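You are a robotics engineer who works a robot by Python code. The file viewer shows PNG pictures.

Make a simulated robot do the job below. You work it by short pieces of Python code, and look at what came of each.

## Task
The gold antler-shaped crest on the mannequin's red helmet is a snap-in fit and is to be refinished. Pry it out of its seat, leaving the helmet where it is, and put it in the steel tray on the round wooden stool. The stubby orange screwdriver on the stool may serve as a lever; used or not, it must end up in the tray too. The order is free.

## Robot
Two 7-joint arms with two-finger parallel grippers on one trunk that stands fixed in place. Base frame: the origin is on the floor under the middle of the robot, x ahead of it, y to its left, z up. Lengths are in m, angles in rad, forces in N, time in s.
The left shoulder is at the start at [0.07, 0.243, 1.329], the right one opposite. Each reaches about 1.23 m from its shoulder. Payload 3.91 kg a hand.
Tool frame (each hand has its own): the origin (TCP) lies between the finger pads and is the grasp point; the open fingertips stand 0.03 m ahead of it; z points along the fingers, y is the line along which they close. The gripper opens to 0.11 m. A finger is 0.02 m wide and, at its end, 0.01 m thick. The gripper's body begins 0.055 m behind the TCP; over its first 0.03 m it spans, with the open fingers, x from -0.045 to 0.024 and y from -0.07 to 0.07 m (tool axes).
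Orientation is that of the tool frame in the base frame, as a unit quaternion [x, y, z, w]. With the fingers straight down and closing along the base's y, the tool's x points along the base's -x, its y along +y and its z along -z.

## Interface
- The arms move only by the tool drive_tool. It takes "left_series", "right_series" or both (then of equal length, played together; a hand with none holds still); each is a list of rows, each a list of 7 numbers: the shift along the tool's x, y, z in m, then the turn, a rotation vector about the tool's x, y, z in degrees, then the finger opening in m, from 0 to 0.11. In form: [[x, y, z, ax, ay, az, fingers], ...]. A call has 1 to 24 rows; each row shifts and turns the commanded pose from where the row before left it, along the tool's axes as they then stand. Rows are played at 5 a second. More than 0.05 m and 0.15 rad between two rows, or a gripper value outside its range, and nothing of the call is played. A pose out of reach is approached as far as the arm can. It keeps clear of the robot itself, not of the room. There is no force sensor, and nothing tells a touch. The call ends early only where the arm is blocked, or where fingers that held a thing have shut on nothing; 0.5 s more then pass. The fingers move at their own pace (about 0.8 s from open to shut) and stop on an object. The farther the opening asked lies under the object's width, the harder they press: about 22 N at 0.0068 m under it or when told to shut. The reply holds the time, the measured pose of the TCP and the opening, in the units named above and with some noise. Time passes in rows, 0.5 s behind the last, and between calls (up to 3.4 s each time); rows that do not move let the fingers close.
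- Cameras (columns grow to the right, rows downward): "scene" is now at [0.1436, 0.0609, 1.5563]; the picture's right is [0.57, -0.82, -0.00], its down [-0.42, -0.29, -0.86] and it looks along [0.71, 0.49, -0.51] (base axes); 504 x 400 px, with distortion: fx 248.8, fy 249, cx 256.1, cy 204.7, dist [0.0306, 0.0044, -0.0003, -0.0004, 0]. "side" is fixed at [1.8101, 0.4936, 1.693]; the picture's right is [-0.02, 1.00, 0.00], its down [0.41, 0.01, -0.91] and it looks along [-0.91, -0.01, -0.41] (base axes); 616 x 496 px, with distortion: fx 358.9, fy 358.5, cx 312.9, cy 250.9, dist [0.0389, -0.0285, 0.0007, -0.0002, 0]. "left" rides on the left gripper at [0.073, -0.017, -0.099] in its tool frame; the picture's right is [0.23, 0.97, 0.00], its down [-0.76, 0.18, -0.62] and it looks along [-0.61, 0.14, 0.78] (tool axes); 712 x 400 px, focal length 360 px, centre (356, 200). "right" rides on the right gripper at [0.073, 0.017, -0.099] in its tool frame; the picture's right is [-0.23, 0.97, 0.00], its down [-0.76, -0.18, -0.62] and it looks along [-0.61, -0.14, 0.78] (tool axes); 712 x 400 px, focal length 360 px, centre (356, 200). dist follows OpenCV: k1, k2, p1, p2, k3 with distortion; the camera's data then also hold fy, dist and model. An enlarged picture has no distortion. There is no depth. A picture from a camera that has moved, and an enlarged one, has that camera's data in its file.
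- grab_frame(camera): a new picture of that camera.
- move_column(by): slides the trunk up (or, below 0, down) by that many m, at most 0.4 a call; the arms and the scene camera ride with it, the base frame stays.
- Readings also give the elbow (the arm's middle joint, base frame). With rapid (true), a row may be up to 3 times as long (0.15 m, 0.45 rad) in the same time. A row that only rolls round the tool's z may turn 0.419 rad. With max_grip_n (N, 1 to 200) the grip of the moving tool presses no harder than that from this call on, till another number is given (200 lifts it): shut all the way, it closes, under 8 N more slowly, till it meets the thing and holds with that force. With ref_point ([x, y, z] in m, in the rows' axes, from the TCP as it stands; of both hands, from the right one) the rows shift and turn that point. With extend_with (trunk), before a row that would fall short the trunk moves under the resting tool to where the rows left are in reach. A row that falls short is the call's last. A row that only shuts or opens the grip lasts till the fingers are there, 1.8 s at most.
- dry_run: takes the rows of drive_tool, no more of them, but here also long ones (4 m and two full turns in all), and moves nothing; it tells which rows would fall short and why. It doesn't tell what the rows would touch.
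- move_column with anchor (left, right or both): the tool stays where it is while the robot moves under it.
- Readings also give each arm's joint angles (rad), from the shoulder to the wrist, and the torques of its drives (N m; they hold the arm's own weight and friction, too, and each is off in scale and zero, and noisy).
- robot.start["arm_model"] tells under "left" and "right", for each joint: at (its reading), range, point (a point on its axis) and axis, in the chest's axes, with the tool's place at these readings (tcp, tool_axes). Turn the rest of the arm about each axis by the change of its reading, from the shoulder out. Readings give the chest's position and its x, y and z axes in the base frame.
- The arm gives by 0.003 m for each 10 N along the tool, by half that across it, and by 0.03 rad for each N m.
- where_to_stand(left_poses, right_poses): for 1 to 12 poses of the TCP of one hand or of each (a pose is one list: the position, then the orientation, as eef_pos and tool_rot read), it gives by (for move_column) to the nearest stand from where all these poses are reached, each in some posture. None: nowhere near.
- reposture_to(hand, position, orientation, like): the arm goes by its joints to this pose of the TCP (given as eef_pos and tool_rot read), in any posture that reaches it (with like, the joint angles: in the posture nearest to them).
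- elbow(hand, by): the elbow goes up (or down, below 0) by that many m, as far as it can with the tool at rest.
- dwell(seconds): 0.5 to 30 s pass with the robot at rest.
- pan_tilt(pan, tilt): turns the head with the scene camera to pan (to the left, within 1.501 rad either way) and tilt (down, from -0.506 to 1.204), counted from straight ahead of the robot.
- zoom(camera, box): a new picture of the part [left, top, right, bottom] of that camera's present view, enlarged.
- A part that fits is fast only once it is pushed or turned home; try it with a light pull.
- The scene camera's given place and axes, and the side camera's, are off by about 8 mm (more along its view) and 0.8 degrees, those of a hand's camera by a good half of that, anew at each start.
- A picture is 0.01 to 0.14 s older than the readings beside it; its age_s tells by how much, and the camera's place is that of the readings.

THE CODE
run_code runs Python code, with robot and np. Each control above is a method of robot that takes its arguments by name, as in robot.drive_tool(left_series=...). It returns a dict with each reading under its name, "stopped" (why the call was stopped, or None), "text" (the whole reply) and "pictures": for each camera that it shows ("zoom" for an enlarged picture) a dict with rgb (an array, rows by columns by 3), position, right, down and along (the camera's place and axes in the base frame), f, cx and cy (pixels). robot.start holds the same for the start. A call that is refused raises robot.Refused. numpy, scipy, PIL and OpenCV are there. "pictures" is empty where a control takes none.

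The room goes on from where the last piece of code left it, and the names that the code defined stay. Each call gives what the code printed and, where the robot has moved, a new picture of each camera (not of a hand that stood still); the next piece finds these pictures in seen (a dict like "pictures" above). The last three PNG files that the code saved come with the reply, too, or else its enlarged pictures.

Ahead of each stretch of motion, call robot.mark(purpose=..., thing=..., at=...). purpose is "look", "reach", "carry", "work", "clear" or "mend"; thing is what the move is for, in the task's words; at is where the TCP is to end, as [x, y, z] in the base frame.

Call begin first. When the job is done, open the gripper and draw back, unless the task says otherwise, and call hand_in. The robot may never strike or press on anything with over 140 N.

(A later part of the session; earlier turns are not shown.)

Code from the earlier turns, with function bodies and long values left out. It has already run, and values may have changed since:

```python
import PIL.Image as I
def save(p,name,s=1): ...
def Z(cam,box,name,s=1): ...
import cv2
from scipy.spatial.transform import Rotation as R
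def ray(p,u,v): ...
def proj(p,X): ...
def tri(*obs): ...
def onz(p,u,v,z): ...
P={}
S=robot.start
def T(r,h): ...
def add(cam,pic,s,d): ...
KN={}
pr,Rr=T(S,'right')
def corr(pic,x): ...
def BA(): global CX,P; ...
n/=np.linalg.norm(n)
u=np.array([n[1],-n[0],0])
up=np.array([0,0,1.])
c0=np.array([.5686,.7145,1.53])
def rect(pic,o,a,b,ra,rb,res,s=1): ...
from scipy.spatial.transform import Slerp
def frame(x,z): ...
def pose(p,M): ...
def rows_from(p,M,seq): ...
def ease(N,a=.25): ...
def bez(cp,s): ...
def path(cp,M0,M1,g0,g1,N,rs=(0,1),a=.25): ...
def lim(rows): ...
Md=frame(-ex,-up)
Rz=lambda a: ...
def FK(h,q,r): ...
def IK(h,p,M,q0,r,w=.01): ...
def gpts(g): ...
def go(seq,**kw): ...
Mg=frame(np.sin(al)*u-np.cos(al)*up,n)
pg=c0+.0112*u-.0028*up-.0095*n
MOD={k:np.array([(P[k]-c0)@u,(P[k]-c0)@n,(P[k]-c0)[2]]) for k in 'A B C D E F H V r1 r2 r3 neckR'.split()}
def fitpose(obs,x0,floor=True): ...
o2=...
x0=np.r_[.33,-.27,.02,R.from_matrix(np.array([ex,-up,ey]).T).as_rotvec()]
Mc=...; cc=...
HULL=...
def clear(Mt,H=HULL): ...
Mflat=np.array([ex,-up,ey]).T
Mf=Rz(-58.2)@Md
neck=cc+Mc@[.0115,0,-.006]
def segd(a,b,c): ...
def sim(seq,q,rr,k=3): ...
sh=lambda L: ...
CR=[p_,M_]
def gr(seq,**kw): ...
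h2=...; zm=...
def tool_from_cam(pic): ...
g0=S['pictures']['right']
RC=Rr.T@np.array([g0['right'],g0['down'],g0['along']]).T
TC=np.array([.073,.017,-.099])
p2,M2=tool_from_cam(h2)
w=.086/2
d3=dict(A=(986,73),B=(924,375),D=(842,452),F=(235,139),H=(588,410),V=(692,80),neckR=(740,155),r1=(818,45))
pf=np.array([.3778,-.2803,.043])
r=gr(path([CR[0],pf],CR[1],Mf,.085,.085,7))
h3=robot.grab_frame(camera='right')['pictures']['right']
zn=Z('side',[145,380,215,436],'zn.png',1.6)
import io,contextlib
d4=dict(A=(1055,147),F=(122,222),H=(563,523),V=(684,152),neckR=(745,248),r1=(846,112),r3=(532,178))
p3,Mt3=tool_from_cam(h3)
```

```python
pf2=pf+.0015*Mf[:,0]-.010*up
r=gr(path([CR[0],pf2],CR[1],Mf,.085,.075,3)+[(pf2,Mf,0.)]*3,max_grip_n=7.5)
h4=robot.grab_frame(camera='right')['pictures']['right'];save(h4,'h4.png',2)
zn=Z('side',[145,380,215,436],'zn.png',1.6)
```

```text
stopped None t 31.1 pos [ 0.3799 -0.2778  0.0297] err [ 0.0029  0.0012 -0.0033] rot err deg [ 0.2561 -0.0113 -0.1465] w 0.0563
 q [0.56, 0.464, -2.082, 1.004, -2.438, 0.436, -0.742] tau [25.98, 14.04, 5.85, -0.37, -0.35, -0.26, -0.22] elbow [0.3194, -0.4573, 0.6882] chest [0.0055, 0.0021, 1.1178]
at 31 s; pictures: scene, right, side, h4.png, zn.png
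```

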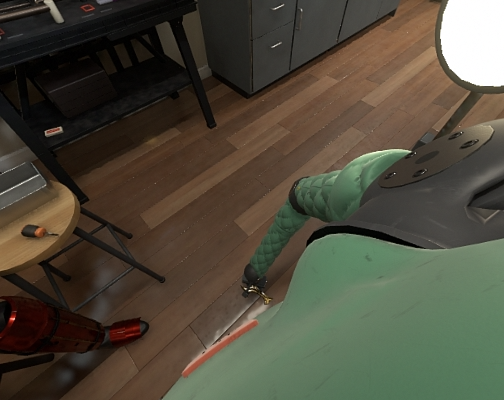

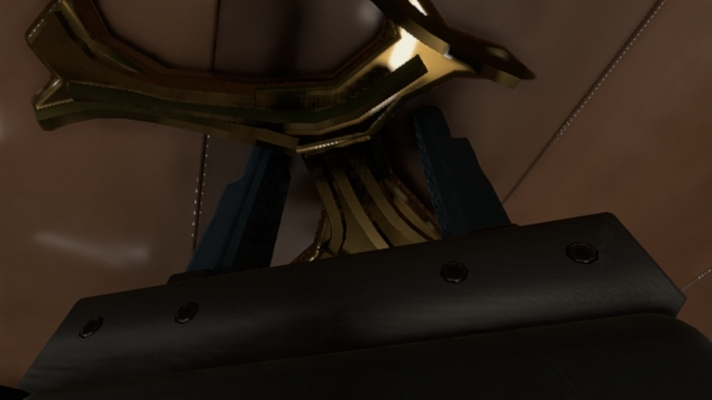

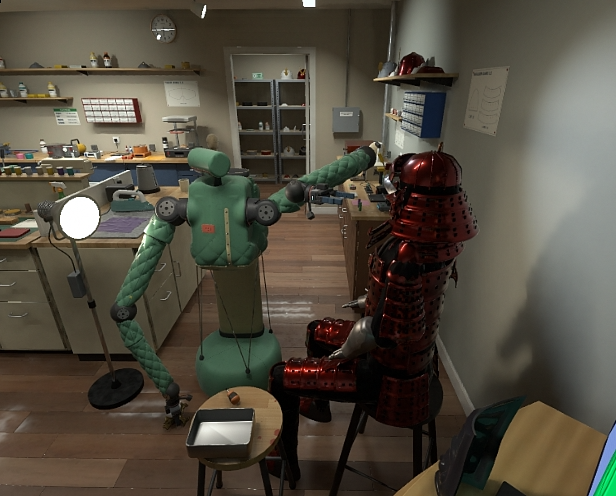

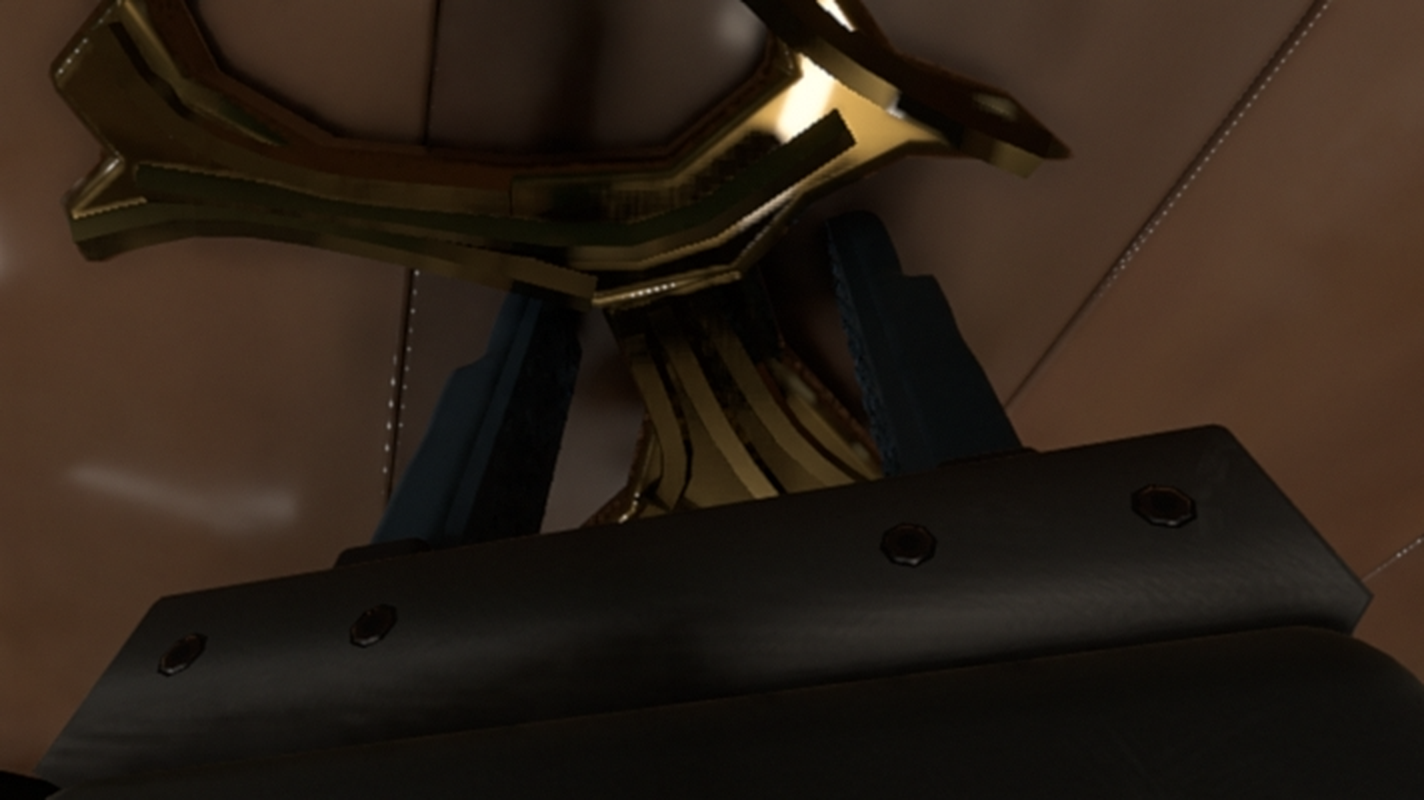

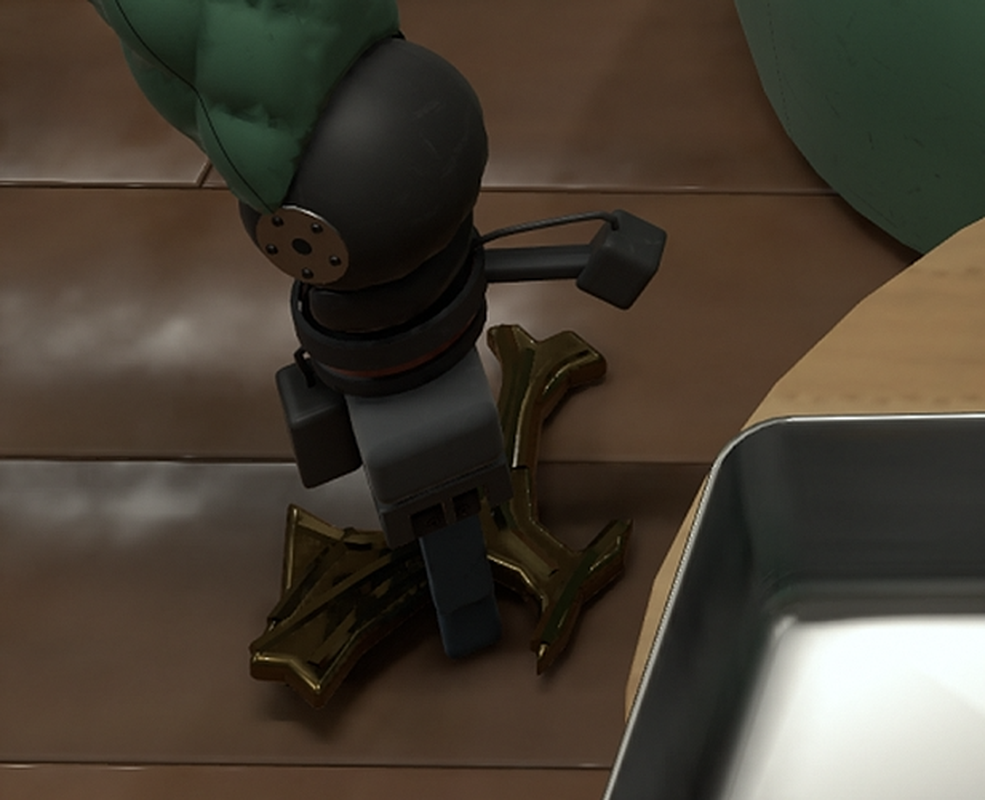

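```python
r=gr([(pf2,Mf,0.)]*2+path([pf2,pf2+.04*up],Mf,Mf,0,0,6),max_grip_n=16)
h5=robot.grab_frame(camera='right')['pictures']['right'];save(h5,'h5.png',2)
zn=Z('side',[145,380,215,436],'zn.png',1.6)
```

```text
stopped None t 33.0 pos [ 0.3793 -0.2775  0.0692] err [ 0.0023  0.0015 -0.0038] rot err deg [-0.3117 -0.0888 -0.0463] w 0.0559
 q [0.592, 0.546, -2.051, 1.166, -2.52, 0.513, -0.689] tau [27.57, 12.42, 6.44, 1.34, -0.22, -0.66, -0.22] elbow [0.3227, -0.4935, 0.7103] chest [0.0055, 0.0019, 1.1178]
at 33 s; pictures: scene, right, side, h5.png, zn.png
```

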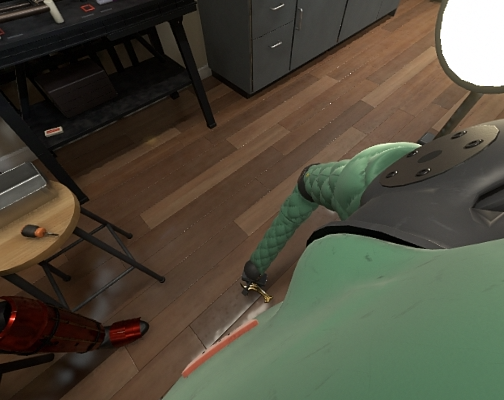

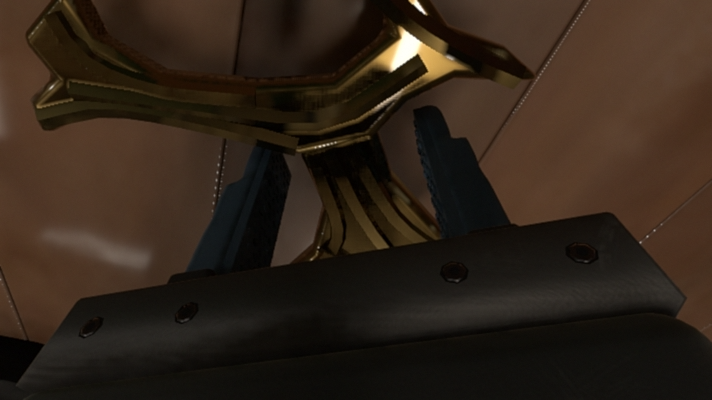

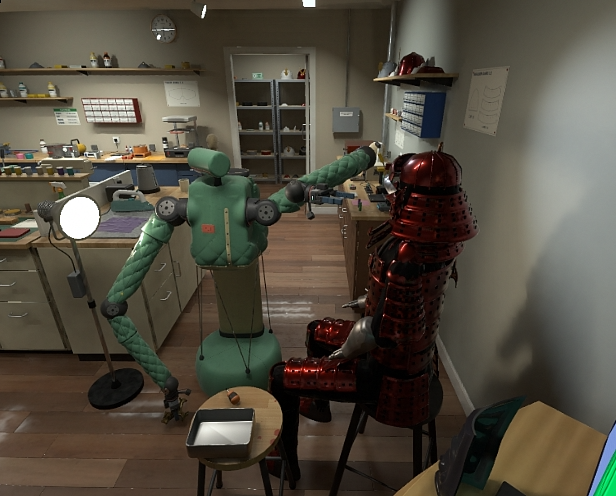

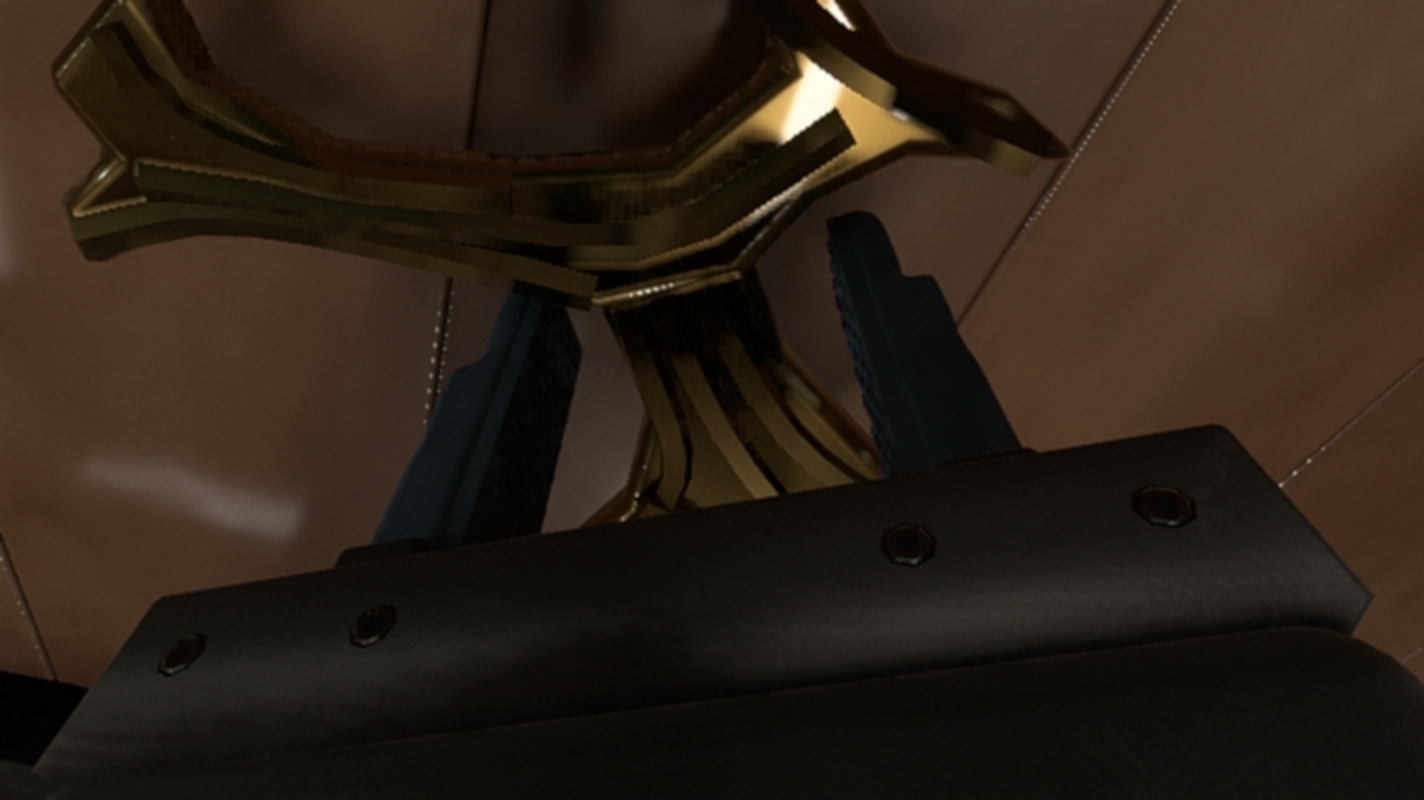

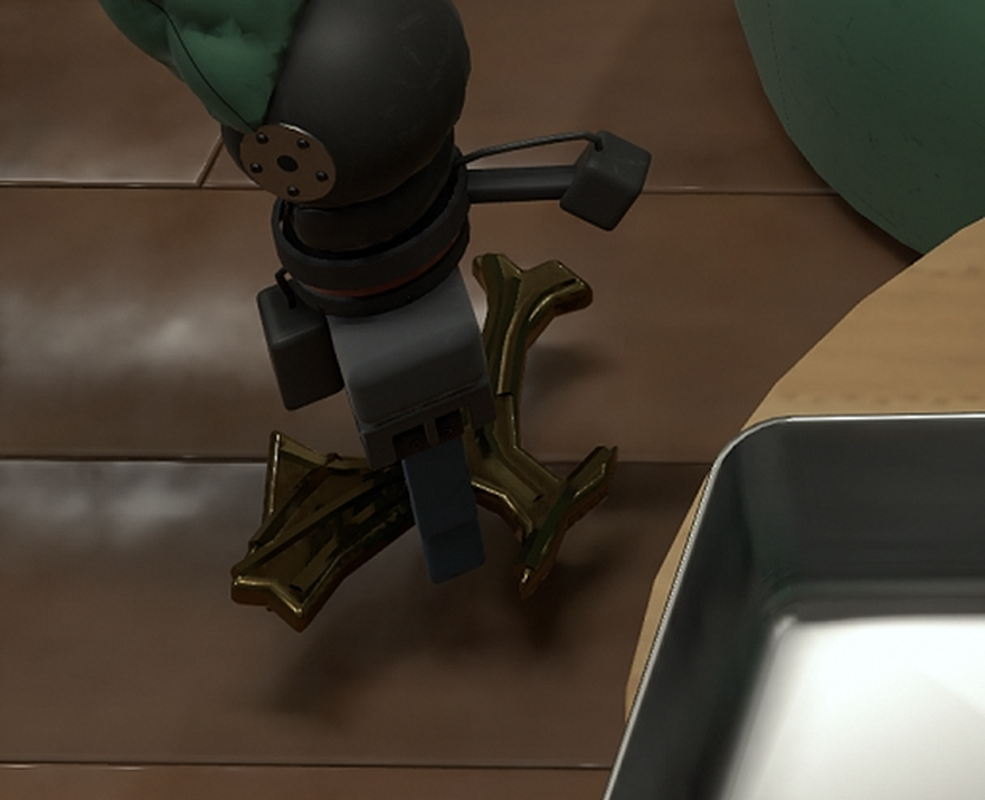

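```python
p5,Mt5=tool_from_cam(h5)
d5=dict(A=(1069,156),F=(88,258),V=(672,172),neckR=(742,272),r1=(846,126),r3=(512,198),r2=(596,284))
d6=dict(A=(525,585),B=(298,616),C=(617,447),D=(234,577),E=(590,293),F=(476,258),H=(276,434),V=(519,448),r3=(497,395))
for obs in([(corr(h5,CX['right']),2,d5,.001)],[(corr(h5,CX['right']),2,d5,.001),(corr(zn,CX['side']),1.6,d6,.003)]):
    c5,M5,e=fitpose(obs,np.r_[cc+.04*up,R.from_matrix(Mc).as_rotvec()],False);print(M5.T.round(3).tolist(),round(e,1),'tcp in crest',M5.T@(p5-c5))
    print(proj(corr(zn,CX['side']),c5+M5@[.026,.024,-.08])*1.6,proj(corr(zn,CX['side']),c5+M5@[.034,.027,-.064])*1.6,proj(corr(zn,CX['side']),c5+M5@MOD['D'])*1.6)
HC=Mt5.T@(c5-p5);HM=Mt5.T@M5
HULL2=np.vstack([HULL,[[a,t,-.078] for a in(.02,.032) for t in(.018,.024)]])
for tilt in(9,14,18,22,26):
    out=[]
    for yaw in(100,104,108,112,116):
        Mx=R.from_euler('y',-tilt,degrees=True).as_matrix()@Rz(yaw)@Mflat
        c_,o,e=clear(Mx,HULL2);out.append((yaw,round(c_*1e3,1),round(e[2],3)))
    print(tilt,[tuple(map(float,x)) for x in out])
```

```text
[[0.886, 0.463, -0.01], [0.086, -0.185, -0.979], [-0.455, 0.867, -0.203]] 1.8 tcp in crest [ 0.0115 -0.0136 -0.0061]
[229.1923 606.5471] [276.4223 618.7533] [241.306  590.2555]
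[[0.883, 0.469, 0.009], [0.103, -0.174, -0.979], [-0.458, 0.866, -0.202]] 2.1 tcp in crest [ 0.0121 -0.0109 -0.0062]
[230.1574 601.3514] [277.517 613.201] [242.1781 583.2997]
9 [(100.0, -3.5, 0.032), (104.0, -2.5, 0.031), (108.0, -1.1, 0.031), (112.0, 0.2, 0.032), (116.0, 0.7, 0.033)]
14 [(100.0, -3.4, 0.042), (104.0, -2.4, 0.041), (108.0, -1.0, 0.041), (112.0, 0.3, 0.041), (116.0, 1.5, 0.041)]
18 [(100.0, -2.9, 0.051), (104.0, -1.9, 0.05), (108.0, -0.6, 0.049), (112.0, 0.7, 0.05), (116.0, 2.0, 0.05)]
22 [(100.0, -2.0, 0.06), (104.0, -1.1, 0.059), (108.0, 0.2, 0.058), (112.0, 1.5, 0.058), (116.0, 2.7, 0.058)]
26 [(100.0, -0.8, 0.069), (104.0, 0.1, 0.067), (108.0, 1.3, 0.066), (112.0, 2.6, 0.066), (116.0, 3.7, 0.067)]
at 33 s; pictures: none, as the robot has not moved
```

```python
TCN=(P['tfm']+P['tfp']+P['tnm']+P['tnp'])/4;print('tray rim centre',TCN)
TY=2.0
def hand_for(tilt,yaw,zlow,dx=0,dy=0):
    Mx=R.from_euler('y',-tilt,degrees=True).as_matrix()@Rz(yaw)@Mflat
    c_,o,e=clear(Mx);W=HULL@Mx.T
    cw=np.r_[TCN[:2],0]+Rz(TY)@np.r_[o+[dx,dy],zlow-W[:,2].min()];Mw=Rz(TY)@Mx
    Mh=Mw@HM.T;return cw-Mh@HC,Mh,c_,e
for t in(12,16,20,24):print(t,[ (y,round(float(hand_for(t,y,.62)[2])*1e3,1)) for y in(106,109,112,115)])
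pa,Ma,c_,e=hand_for(21,111,.70);print(pa,Ma[:,2],c_,e)
def arcpath(cp,M0,M1,g0,g1,N,rs=(0,1),a=.2):
    ss=np.linspace(0,1,200);X=np.array([bez(cp,s) for s in ss]);L=np.r_[0,np.cumsum(np.linalg.norm(np.diff(X,axis=0),axis=1))]
    sl=Slerp([0,1],R.from_matrix([M0,M1]))
    return [(bez(cp,np.interp(s*L[-1],L,ss)),sl(np.clip((s-rs[0])/(rs[1]-rs[0]),0,1)).as_matrix(),g0+(g1-g0)*min(s,1)) for s in ease(N,a)]
seqC=arcpath([CR[0],[.60,-.30,.38],[.88,-.25,.97],pa],CR[1],Ma,0,0,24,rs=(.03,.97),a=.18)
print(lim(rows_from(*CR,seqC)))
for p_,M_,g in seqC[8:]:
    W=p_+(HC+HULL@HM.T)@M_.T;print(p_,'low',W[:,2].min().round(3),'dist to stool edge',(np.linalg.norm(W[:,:2]-[.895,.218],axis=1).min()-.15).round(3))
q=sim(seqC,np.array(r['right_joint angles']),r)
pb,Mb,_,_=hand_for(12,111,.62)
print(robot.dry_run(right_series=rows_from(*CR,seqC[1::2]+[(pb,Mb,0)]))['text'])
```

```text
tray rim centre [0.9688 0.183  0.6785]
12 [(106, 1.3), (109, 2.2), (112, 1.7), (115, 1.2)]
16 [(106, 2.1), (109, 3.0), (112, 2.5), (115, 2.1)]
20 [(106, 2.7), (109, 3.6), (112, 3.7), (115, 3.2)]
24 [(106, 3.5), (109, 4.4), (112, 4.5), (115, 3.9)]
[0.9653 0.2058 0.7422] [ 0.1766 -0.0714 -0.9817] 0.004196396660680864 [0.1266 0.1865 0.0558]
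(np.float64(0.058289214411381726), np.float64(0.07557635057081183))
[ 0.6117 -0.2634  0.4367] low 0.399 dist to stool edge 0.34
[ 0.6423 -0.2538  0.4854] low 0.447 dist to stool edge 0.318
[ 0.673  -0.2416  0.5334] low 0.495 dist to stool edge 0.294
[ 0.7039 -0.2263  0.5804] low 0.541 dist to stool edge 0.268
[ 0.7351 -0.2075  0.6259] low 0.586 dist to stool edge 0.24
[ 0.7666 -0.1843  0.6691] low 0.629 dist to stool edge 0.209
[ 0.7982 -0.1557  0.7088] low 0.668 dist to stool edge 0.174
[ 0.8295 -0.1209  0.7434] low 0.703 dist to stool edge 0.134
[ 0.8598 -0.0793  0.7705] low 0.729 dist to stool edge 0.088
[ 0.8879 -0.0313  0.7876] low 0.746 dist to stool edge 0.039
[0.9123 0.0212 0.7933] low 0.752 dist to stool edge -0.014
[0.9324 0.0756 0.7881] low 0.746 dist to stool edge -0.066
[0.9477 0.1274 0.7748] low 0.733 dist to stool edge -0.113
[0.9579 0.1694 0.7591] low 0.717 dist to stool edge -0.133
[0.9635 0.1965 0.7468] low 0.705 dist to stool edge -0.127
[0.9653 0.2058 0.7422] low 0.7 dist to stool edge -0.135
[ 0.43 -0.28  0.14] [ 0.73  0.62 -2.09  1.33 -2.44  0.6  -0.78] 0.0 elb [ 0.36 -0.53  0.76] head 0.3 pole 0.29
[ 0.52 -0.28  0.29] [ 1.    0.71 -2.16  1.59 -2.31  0.75 -1.03] 0.0 elb [ 0.42 -0.57  0.87] head 0.25 pole 0.32
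[ 0.61 -0.26  0.44] [ 1.27  0.74 -2.19  1.74 -2.12  0.88 -1.33] 0.0 elb [ 0.46 -0.59  0.97] head 0.23 pole 0.34
[ 0.7  -0.23  0.58] [ 1.48  0.71 -2.15  1.77 -1.91  1.01 -1.64] 0.0 elb [ 0.49 -0.57  1.06] head 0.23 pole 0.38
[ 0.8  -0.16  0.71] [ 1.61  0.59 -2.06  1.67 -1.72  1.13 -1.94] 0.0 elb [ 0.53 -0.52  1.12] head 0.27 pole 0.44
[ 0.89 -0.03  0.79] [ 1.65  0.35 -1.97  1.41 -1.6   1.22 -2.23] 0.0 elb [ 0.58 -0.4   1.14] head 0.33 pole 0.55
[0.95 0.13 0.77] [ 1.57  0.03 -1.93  1.01 -1.57  1.24 -2.53] 0.0 elb [ 0.61 -0.23  1.1 ] head 0.39 pole 0.68
[0.97 0.21 0.74] [ 1.48 -0.16 -1.92  0.71 -1.56  1.23 -2.68] 0.0 elb [ 0.59 -0.12  1.06] head 0.4 pole 0.75
every row is in reach
at 33 s; pictures: scene, side
```

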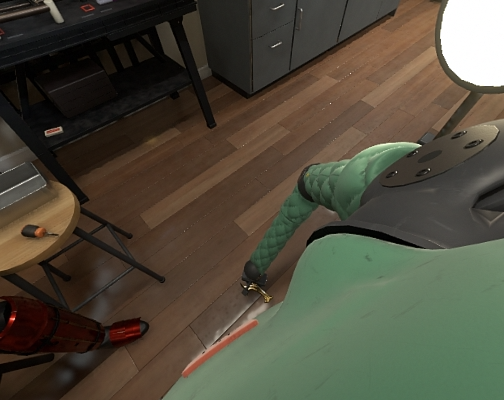

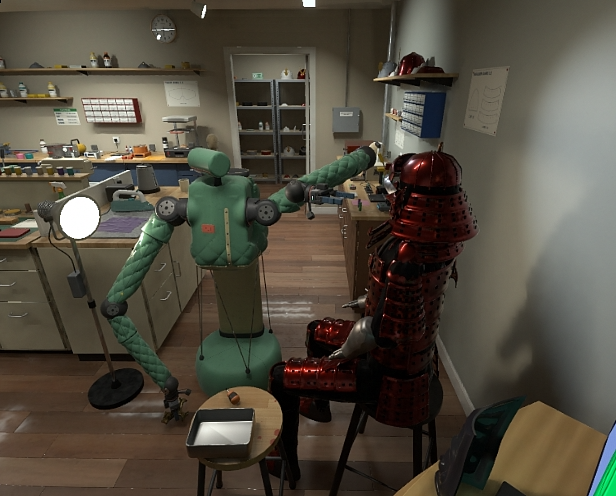

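```python
seqC=arcpath([CR[0],[.72,-.30,.25],[.92,-.24,.99],pa],CR[1],Ma,0,0,24,rs=(.03,.97),a=.18)
print(lim(rows_from(*CR,seqC)))
for p_,M_,g in seqC[14::2]:
    W=p_+(HC+HULL@HM.T)@M_.T;print(p_,'low',W[:,2].min().round(3),'dist to stool edge',(np.linalg.norm(W[:,:2]-[.895,.218],axis=1).min()-.15).round(3))
q=sim(seqC,np.array(r['right_joint angles']),r)
robot.mark(purpose='carry',thing='gold antler-shaped crest',at=[float(v) for v in pb])
r=gr(seqC,rapid=True)
robot.mark(purpose='look',thing='steel tray',at=[float(v) for v in pa])
r=robot.pan_tilt(pan=0.2,tilt=0.7)
h6=robot.grab_frame(camera='right')['pictures']['right'];save(h6,'h6.png',2)
zo=Z('side',[175,385,275,465],'zo.png',2)
c=proj(robot.grab_frame(camera='scene')['pictures']['scene'],TCN);SB=[int(c[0]-45),int(c[1]-36),int(c[0]+45),int(c[1]+36)]
zp=Z('scene',SB,'zp.png',2)
```

```text
(np.float64(0.05865789443903478), np.float64(0.07557635057081183))
[ 0.8426 -0.1576  0.6737] low 0.633 dist to stool edge 0.163
[ 0.8908 -0.0852  0.7517] low 0.71 dist to stool edge 0.089
[0.9306 0.0164 0.7913] low 0.75 dist to stool edge -0.01
[0.955  0.1267 0.7775] low 0.735 dist to stool edge -0.109
[0.9643 0.1965 0.7473] low 0.705 dist to stool edge -0.127
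[ 0.45 -0.28  0.12] [ 0.73  0.56 -2.11  1.22 -2.35  0.55 -0.85] 0.0 elb [ 0.37 -0.5   0.75] head 0.31 pole 0.32
[ 0.57 -0.28  0.24] [ 0.98  0.6  -2.18  1.38 -2.16  0.66 -1.15] 0.0 elb [ 0.44 -0.53  0.85] head 0.28 pole 0.36
[ 0.67 -0.26  0.38] [ 1.22  0.63 -2.19  1.51 -2.    0.79 -1.45] 0.0 elb [ 0.49 -0.54  0.94] head 0.26 pole 0.39
[ 0.76 -0.22  0.53] [ 1.43  0.61 -2.16  1.56 -1.84  0.94 -1.75] 0.0 elb [ 0.52 -0.53  1.03] head 0.26 pole 0.42
[ 0.84 -0.16  0.67] [ 1.57  0.52 -2.08  1.52 -1.69  1.08 -2.03] 0.0 elb [ 0.55 -0.49  1.1 ] head 0.29 pole 0.47
[ 0.91 -0.04  0.78] [ 1.64  0.33 -1.99  1.33 -1.57  1.19 -2.29] 0.0 elb [ 0.59 -0.39  1.14] head 0.34 pole 0.56
[0.95 0.13 0.78] [ 1.57  0.02 -1.95  0.98 -1.54  1.23 -2.55] 0.0 elb [ 0.61 -0.22  1.11] head 0.39 pole 0.69
[0.97 0.21 0.74] [ 1.49 -0.17 -1.95  0.71 -1.54  1.22 -2.68] 0.0 elb [ 0.59 -0.12  1.06] head 0.4 pole 0.76
stopped stopped in row 6 (right hand): the held thing left the tool; the commanded pose is now the measured one t 34.8 pos [ 0.5506 -0.2783  0.2119] err [-0.4147 -0.4841 -0.5303] rot err deg [-1.176  10.1167 70.536 ] w 0.0232
 q [0.915, 0.607, -2.135, 1.354, -2.227, 0.644, -1.091] tau [38.15, 11.48, 10.78, -0.03, -0.29, -0.57, -0.1] elbow [0.4243, -0.523, 0.8226] chest [0.0057, 0.0026, 1.1181]
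at 36 s; pictures: scene, right, side, h6.png, zo.png, zp.png
```

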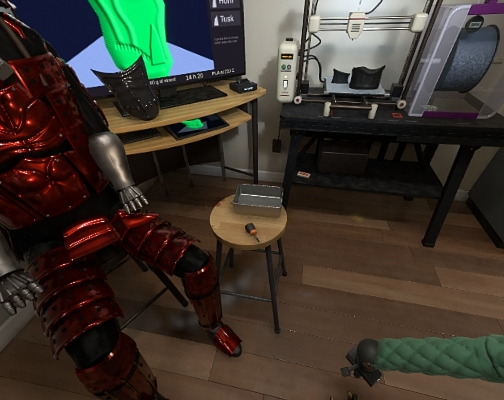

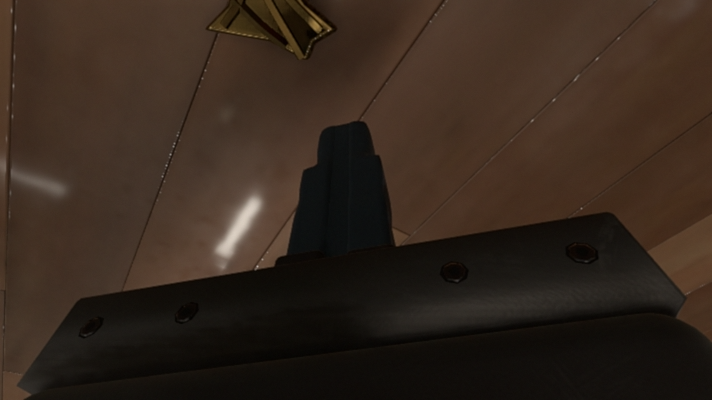

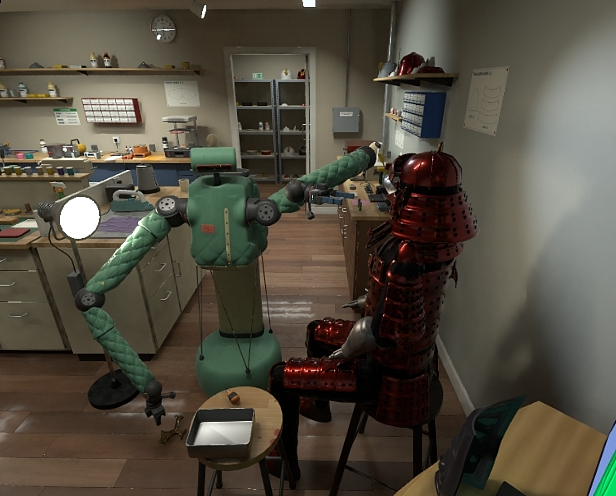

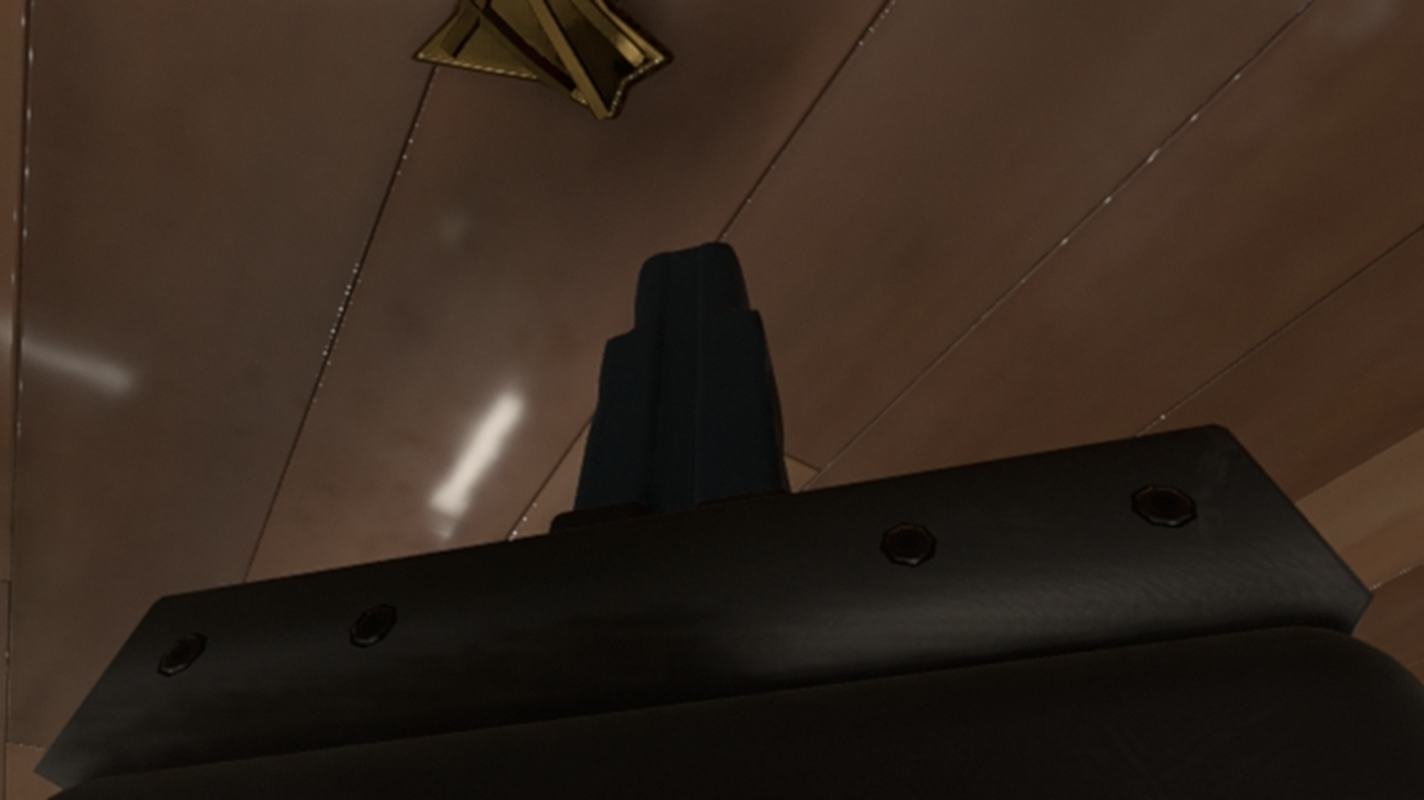

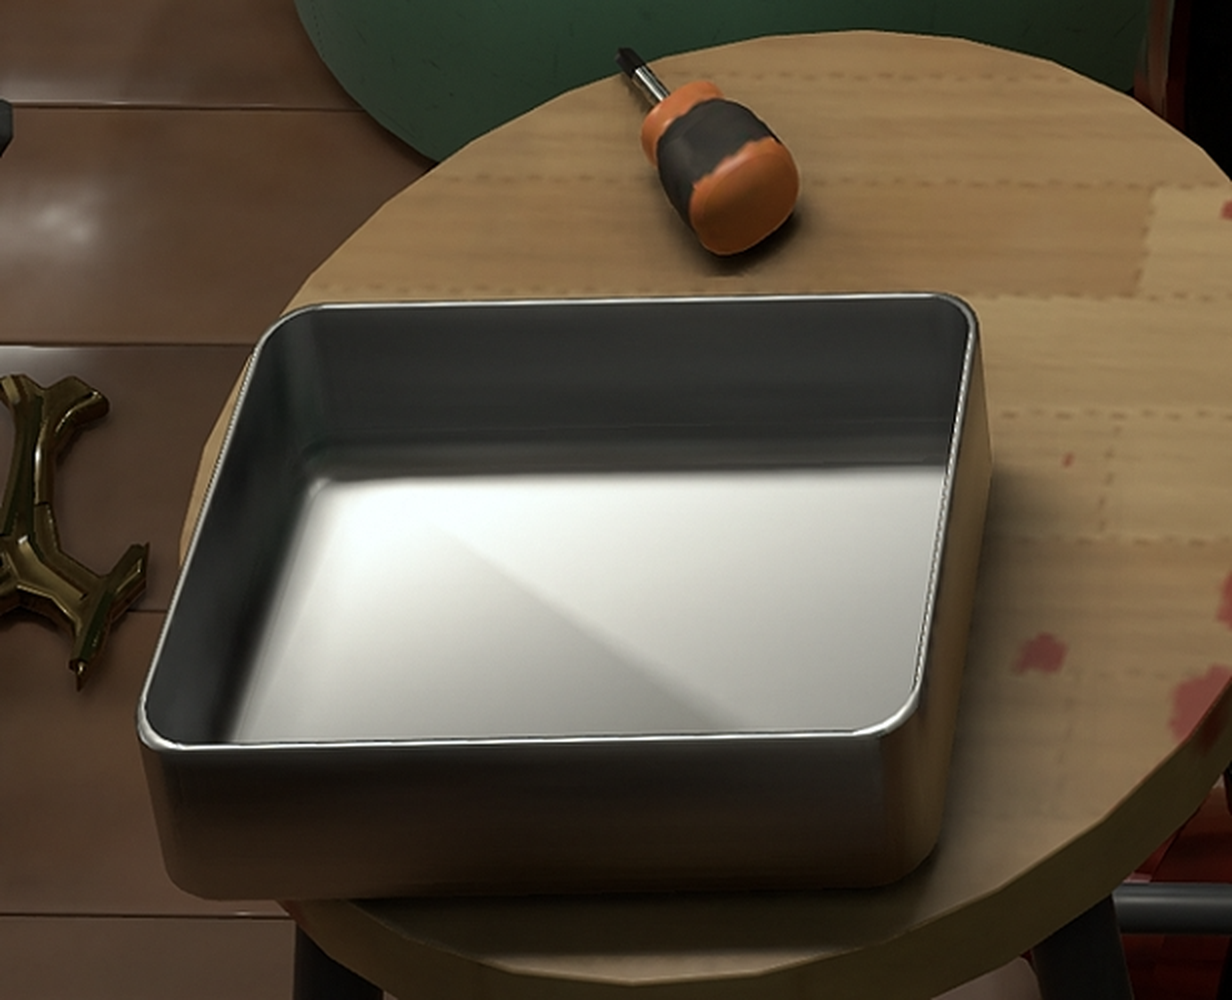

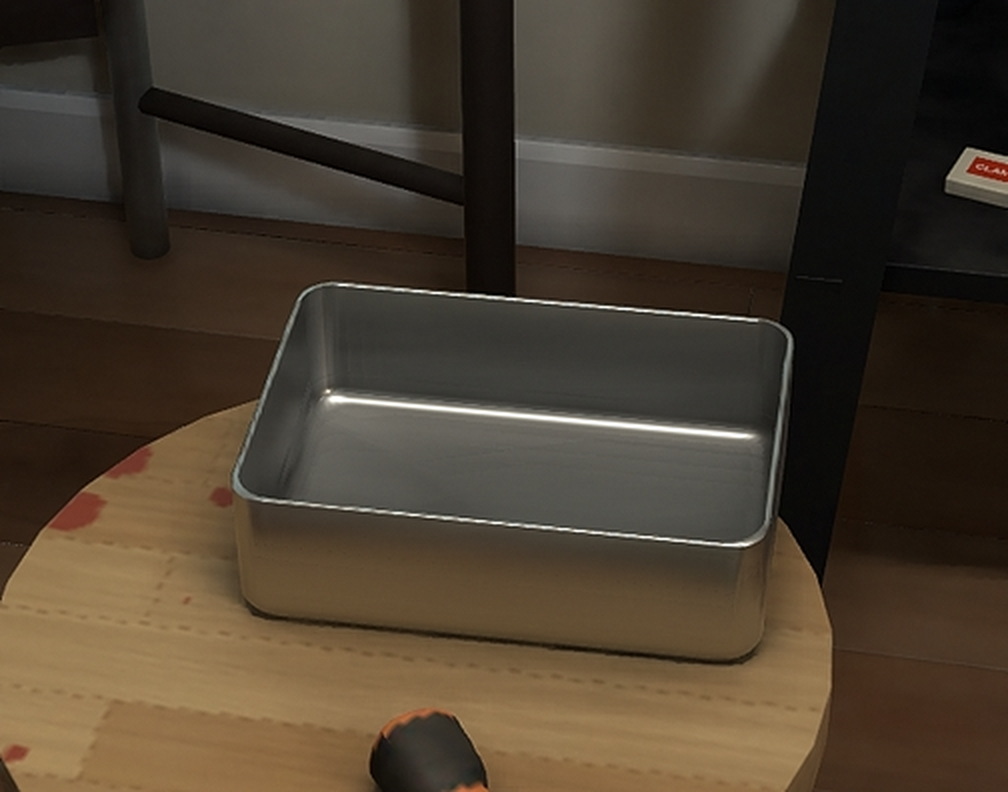

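```python
print(r['text'])
CR[:]=list(T(r,'right'))
c5,M5,e=fitpose([(corr(h5,CX['right']),2,d5,.001)],np.r_[cc+.04*up,R.from_matrix(Mc).as_rotvec()],False)
ra,rb,res=(-.11,.09),(-.09,.08),.0002
def px(a,b):return (int((a-ra[0])/res),int((rb[1]-b)/res))
def drawf(im,c,M,p,Mt,w,col,t=.004):
    for s in(-1,1):
        pl_=[]
        for x,y in((-.01,w/2),(.01,w/2),(.01,w/2+.01),(-.01,w/2+.01)):
            a=M.T@(p+Mt@[x,s*y,0]-c);d=M.T@Mt[:,2];a=a+d*(t-a[1])/d[1];pl_.append(px(a[0],a[2]))
        cv2.polylines(im,[np.array(pl_)],True,col,2)
c2_,M2_,e=fitpose([o2],x0)
im=rect(o2[0],c2_,M2_[:,0],M2_[:,2],ra,rb,res,.7)
drawf(im,c5,M5,p5,Mt5,.056,(255,0,0))
c3,M3,e=fitpose([(corr(h3,CX['right']),2,d4,.001)],np.r_[cc,R.from_matrix(Mc).as_rotvec()],False)
drawf(im,c3,M3,p3,Mt3,.086,(0,255,0))
drawf(im,c0,np.array([u,n,up]).T,pg+[0,0,.001],Mg,.05,(80,80,255))
I.fromarray(im).save('r1.png')
zi=Z('side',[146,405,206,453],'zi.png',1.6)
I.fromarray((255*(h5['rgb']/255.)**.5).astype('u1')[60:280,200:520]).resize((1280,880),I.LANCZOS).save('r2.png')
```

```text
time: 36.5
left_eef_pos: [0.5155, 0.5815, 1.3189]
left_tool_rot: [-0.402, 0.584, 0.35, 0.613]
left_gripper_width: 0.1101
left_joint angles: [0.279, 2.073, 0.016, 2.412, 0.602, -1.845, 1.82]
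left_joint torques: [9.04, 27.16, 13.95, -6.31, -1.43, 0.17, 0.06]
left_elbow: [0.0361, 0.7172, 1.379]
right_eef_pos: [0.5506, -0.2779, 0.2117]
right_tool_rot: [0.379, 0.925, -0.009, 0.013]
right_gripper_width: 0.0
right_joint angles: [0.915, 0.606, -2.133, 1.353, -2.224, 0.646, -1.094]
right_joint torques: [39.08, 11.96, 10.64, 2.01, -0.11, -0.69, -0.05]
right_elbow: [0.4243, -0.523, 0.8226]
trunk travel left (down, up): [-0.564, 0.376]
chest position: [0.0058, 0.0027, 1.1181]
chest axes: [[1.0, 0.0, -0.006], [0.0, 1.0, -0.0015], [0.006, 0.0015, 1.0]]
head pan, tilt: [0.202, 0.7]
at 36 s; pictures: r1.png, zi.png, r2.png
```

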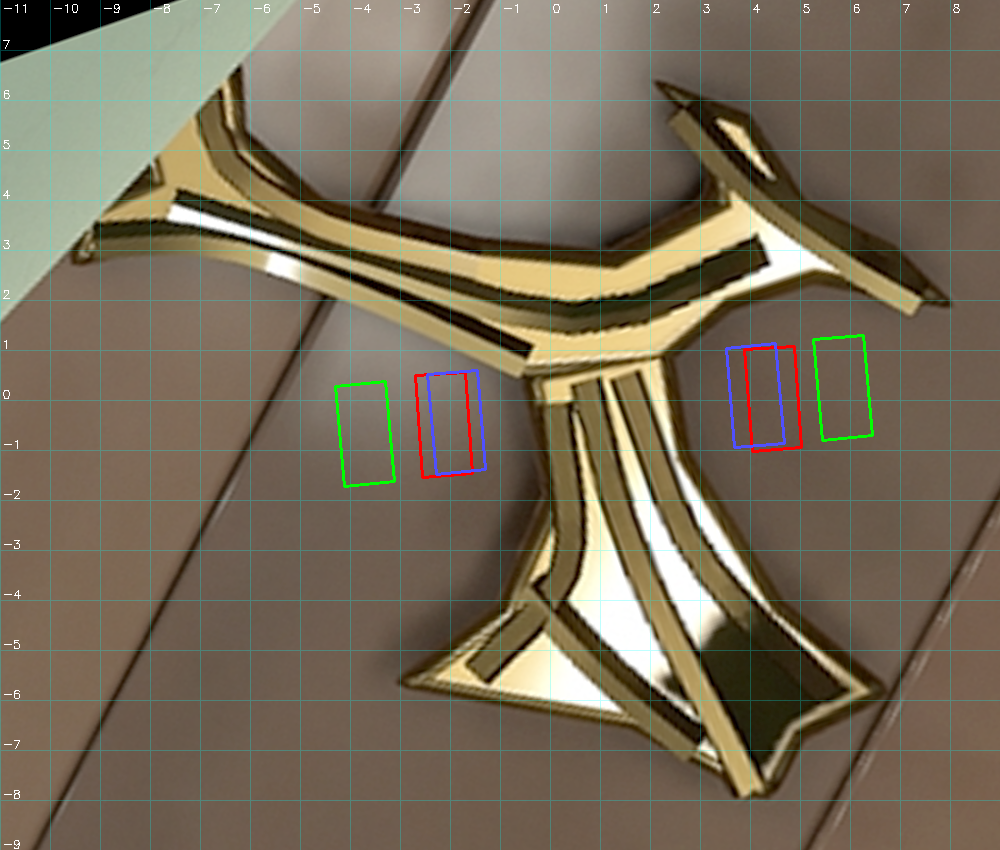

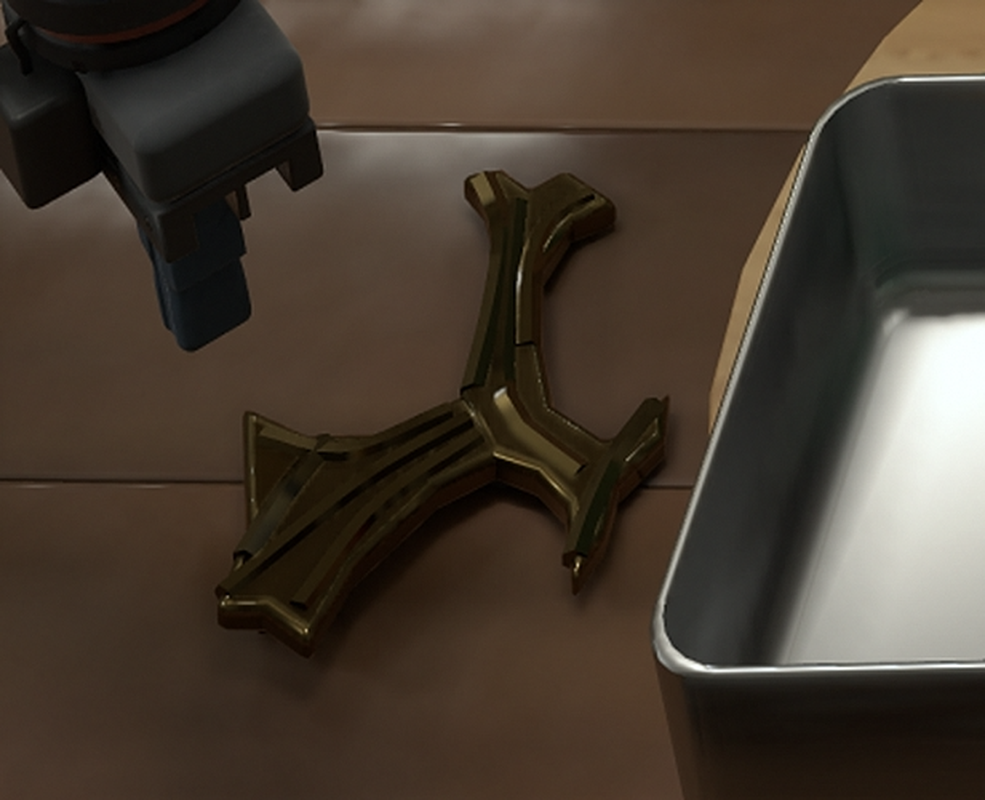

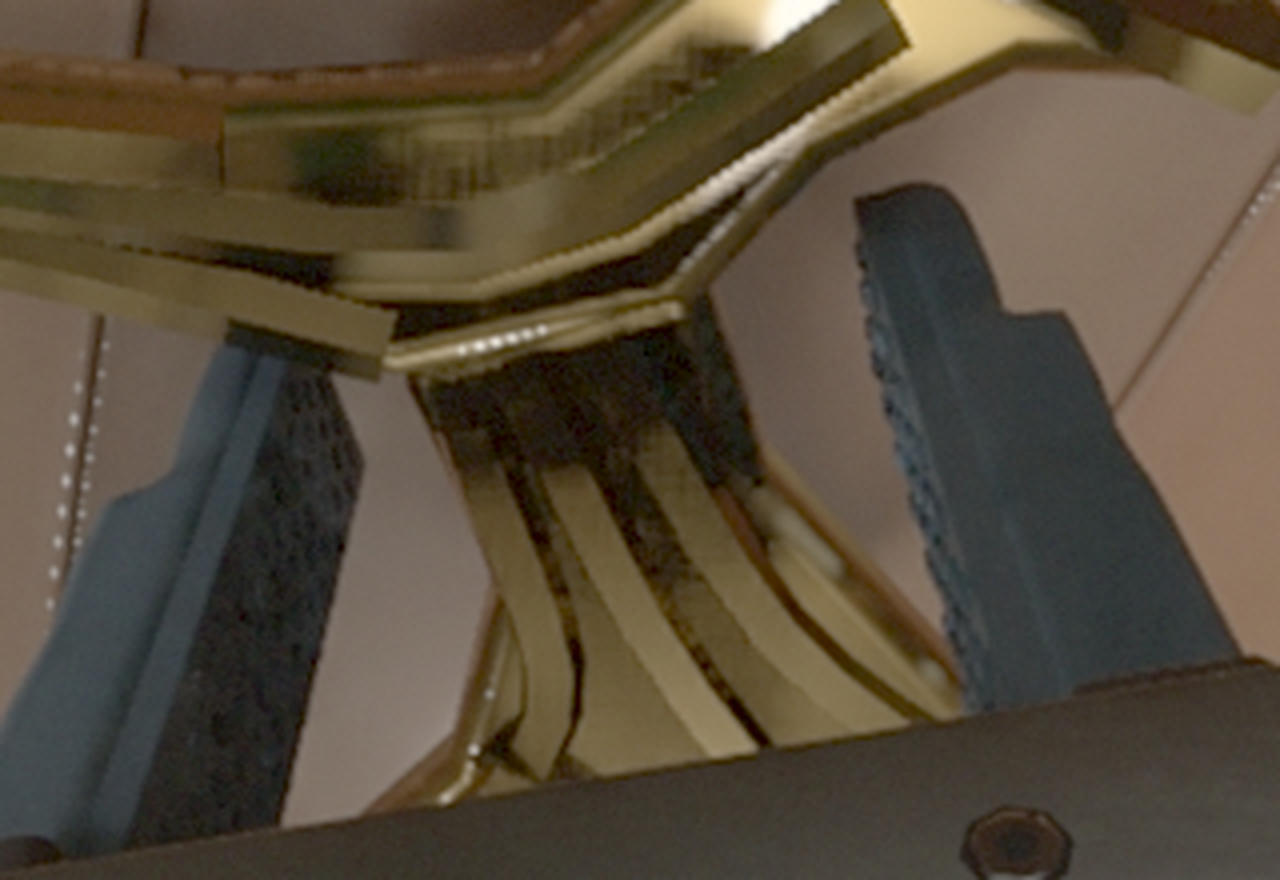

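```python
o1b=(corr(zi,CX['side']),1.6,dict(A=(576,581),B=(309,640),C=(668,398),D=(221,601),E=(612,208),F=(467,178),H=(247,414),V=(549,406),neckR=(496,456),r2=(470,390),r3=(517,343)),.002)
o3b=(corr(h6,CX['right']),2,dict(H=(414,57),B=(673,58),D=(613,118)),.002)
for o in([o1b],[o1b,o3b]):
    cc2,Mc2,e=fitpose(o,x0);print(cc2,Mc2.T.round(3).tolist(),e,'neck',cc2+Mc2@[.0115,.004,-.003])
ang=np.degrees(np.arctan2(Mc2[1,0],Mc2[0,0]));print(ang)
Mf=Rz(ang+3-90)@Md;neck=cc2+Mc2@[.0115,.004,-.003]
preF=np.r_[neck[:2],.07]
robot.mark(purpose='mend',thing='gold antler-shaped crest fallen on the floor',at=[float(neck[0]),float(neck[1]),0.032])
seq=arcpath([CR[0],preF+[.01,0,.06],preF],CR[1],Mf,0,.08,10,a=.3);seq=[(p,M,.08) for p,M,g in seq]
r=gr(seq,max_grip_n=200)
h7=robot.grab_frame(camera='right')['pictures']['right'];I.fromarray((255*(h7['rgb']/255.)**.65).astype('u1')).resize((1424,800),I.LANCZOS).save('h7.png')
```

```text
[ 0.4492 -0.2721  0.0179] [[0.839, 0.544, -0.006], [0.08, -0.135, -0.988], [-0.538, 0.828, -0.157]] 1.463416949646185 neck [ 0.4607 -0.2688  0.0144]
[ 0.4503 -0.2709  0.018 ] [[0.831, 0.556, -0.006], [0.083, -0.134, -0.988], [-0.55, 0.82, -0.157]] 2.193569420071371 neck [ 0.4619 -0.2675  0.0145]
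33.80052282897929
stopped None t 38.9 pos [ 0.4619 -0.2674  0.0698] err [ 0.      0.0001 -0.0002] rot err deg [-0.0513 -0.1025  0.0331] w 0.08
 q [0.663, 0.464, -2.087, 1.031, -2.26, 0.478, -0.974] tau [33.21, 11.87, 7.17, -1.33, -0.31, -0.57, -0.2] elbow [0.3622, -0.456, 0.7183] chest [0.006, 0.001, 1.1192]
at 39 s; pictures: scene, right, side, h7.png
```

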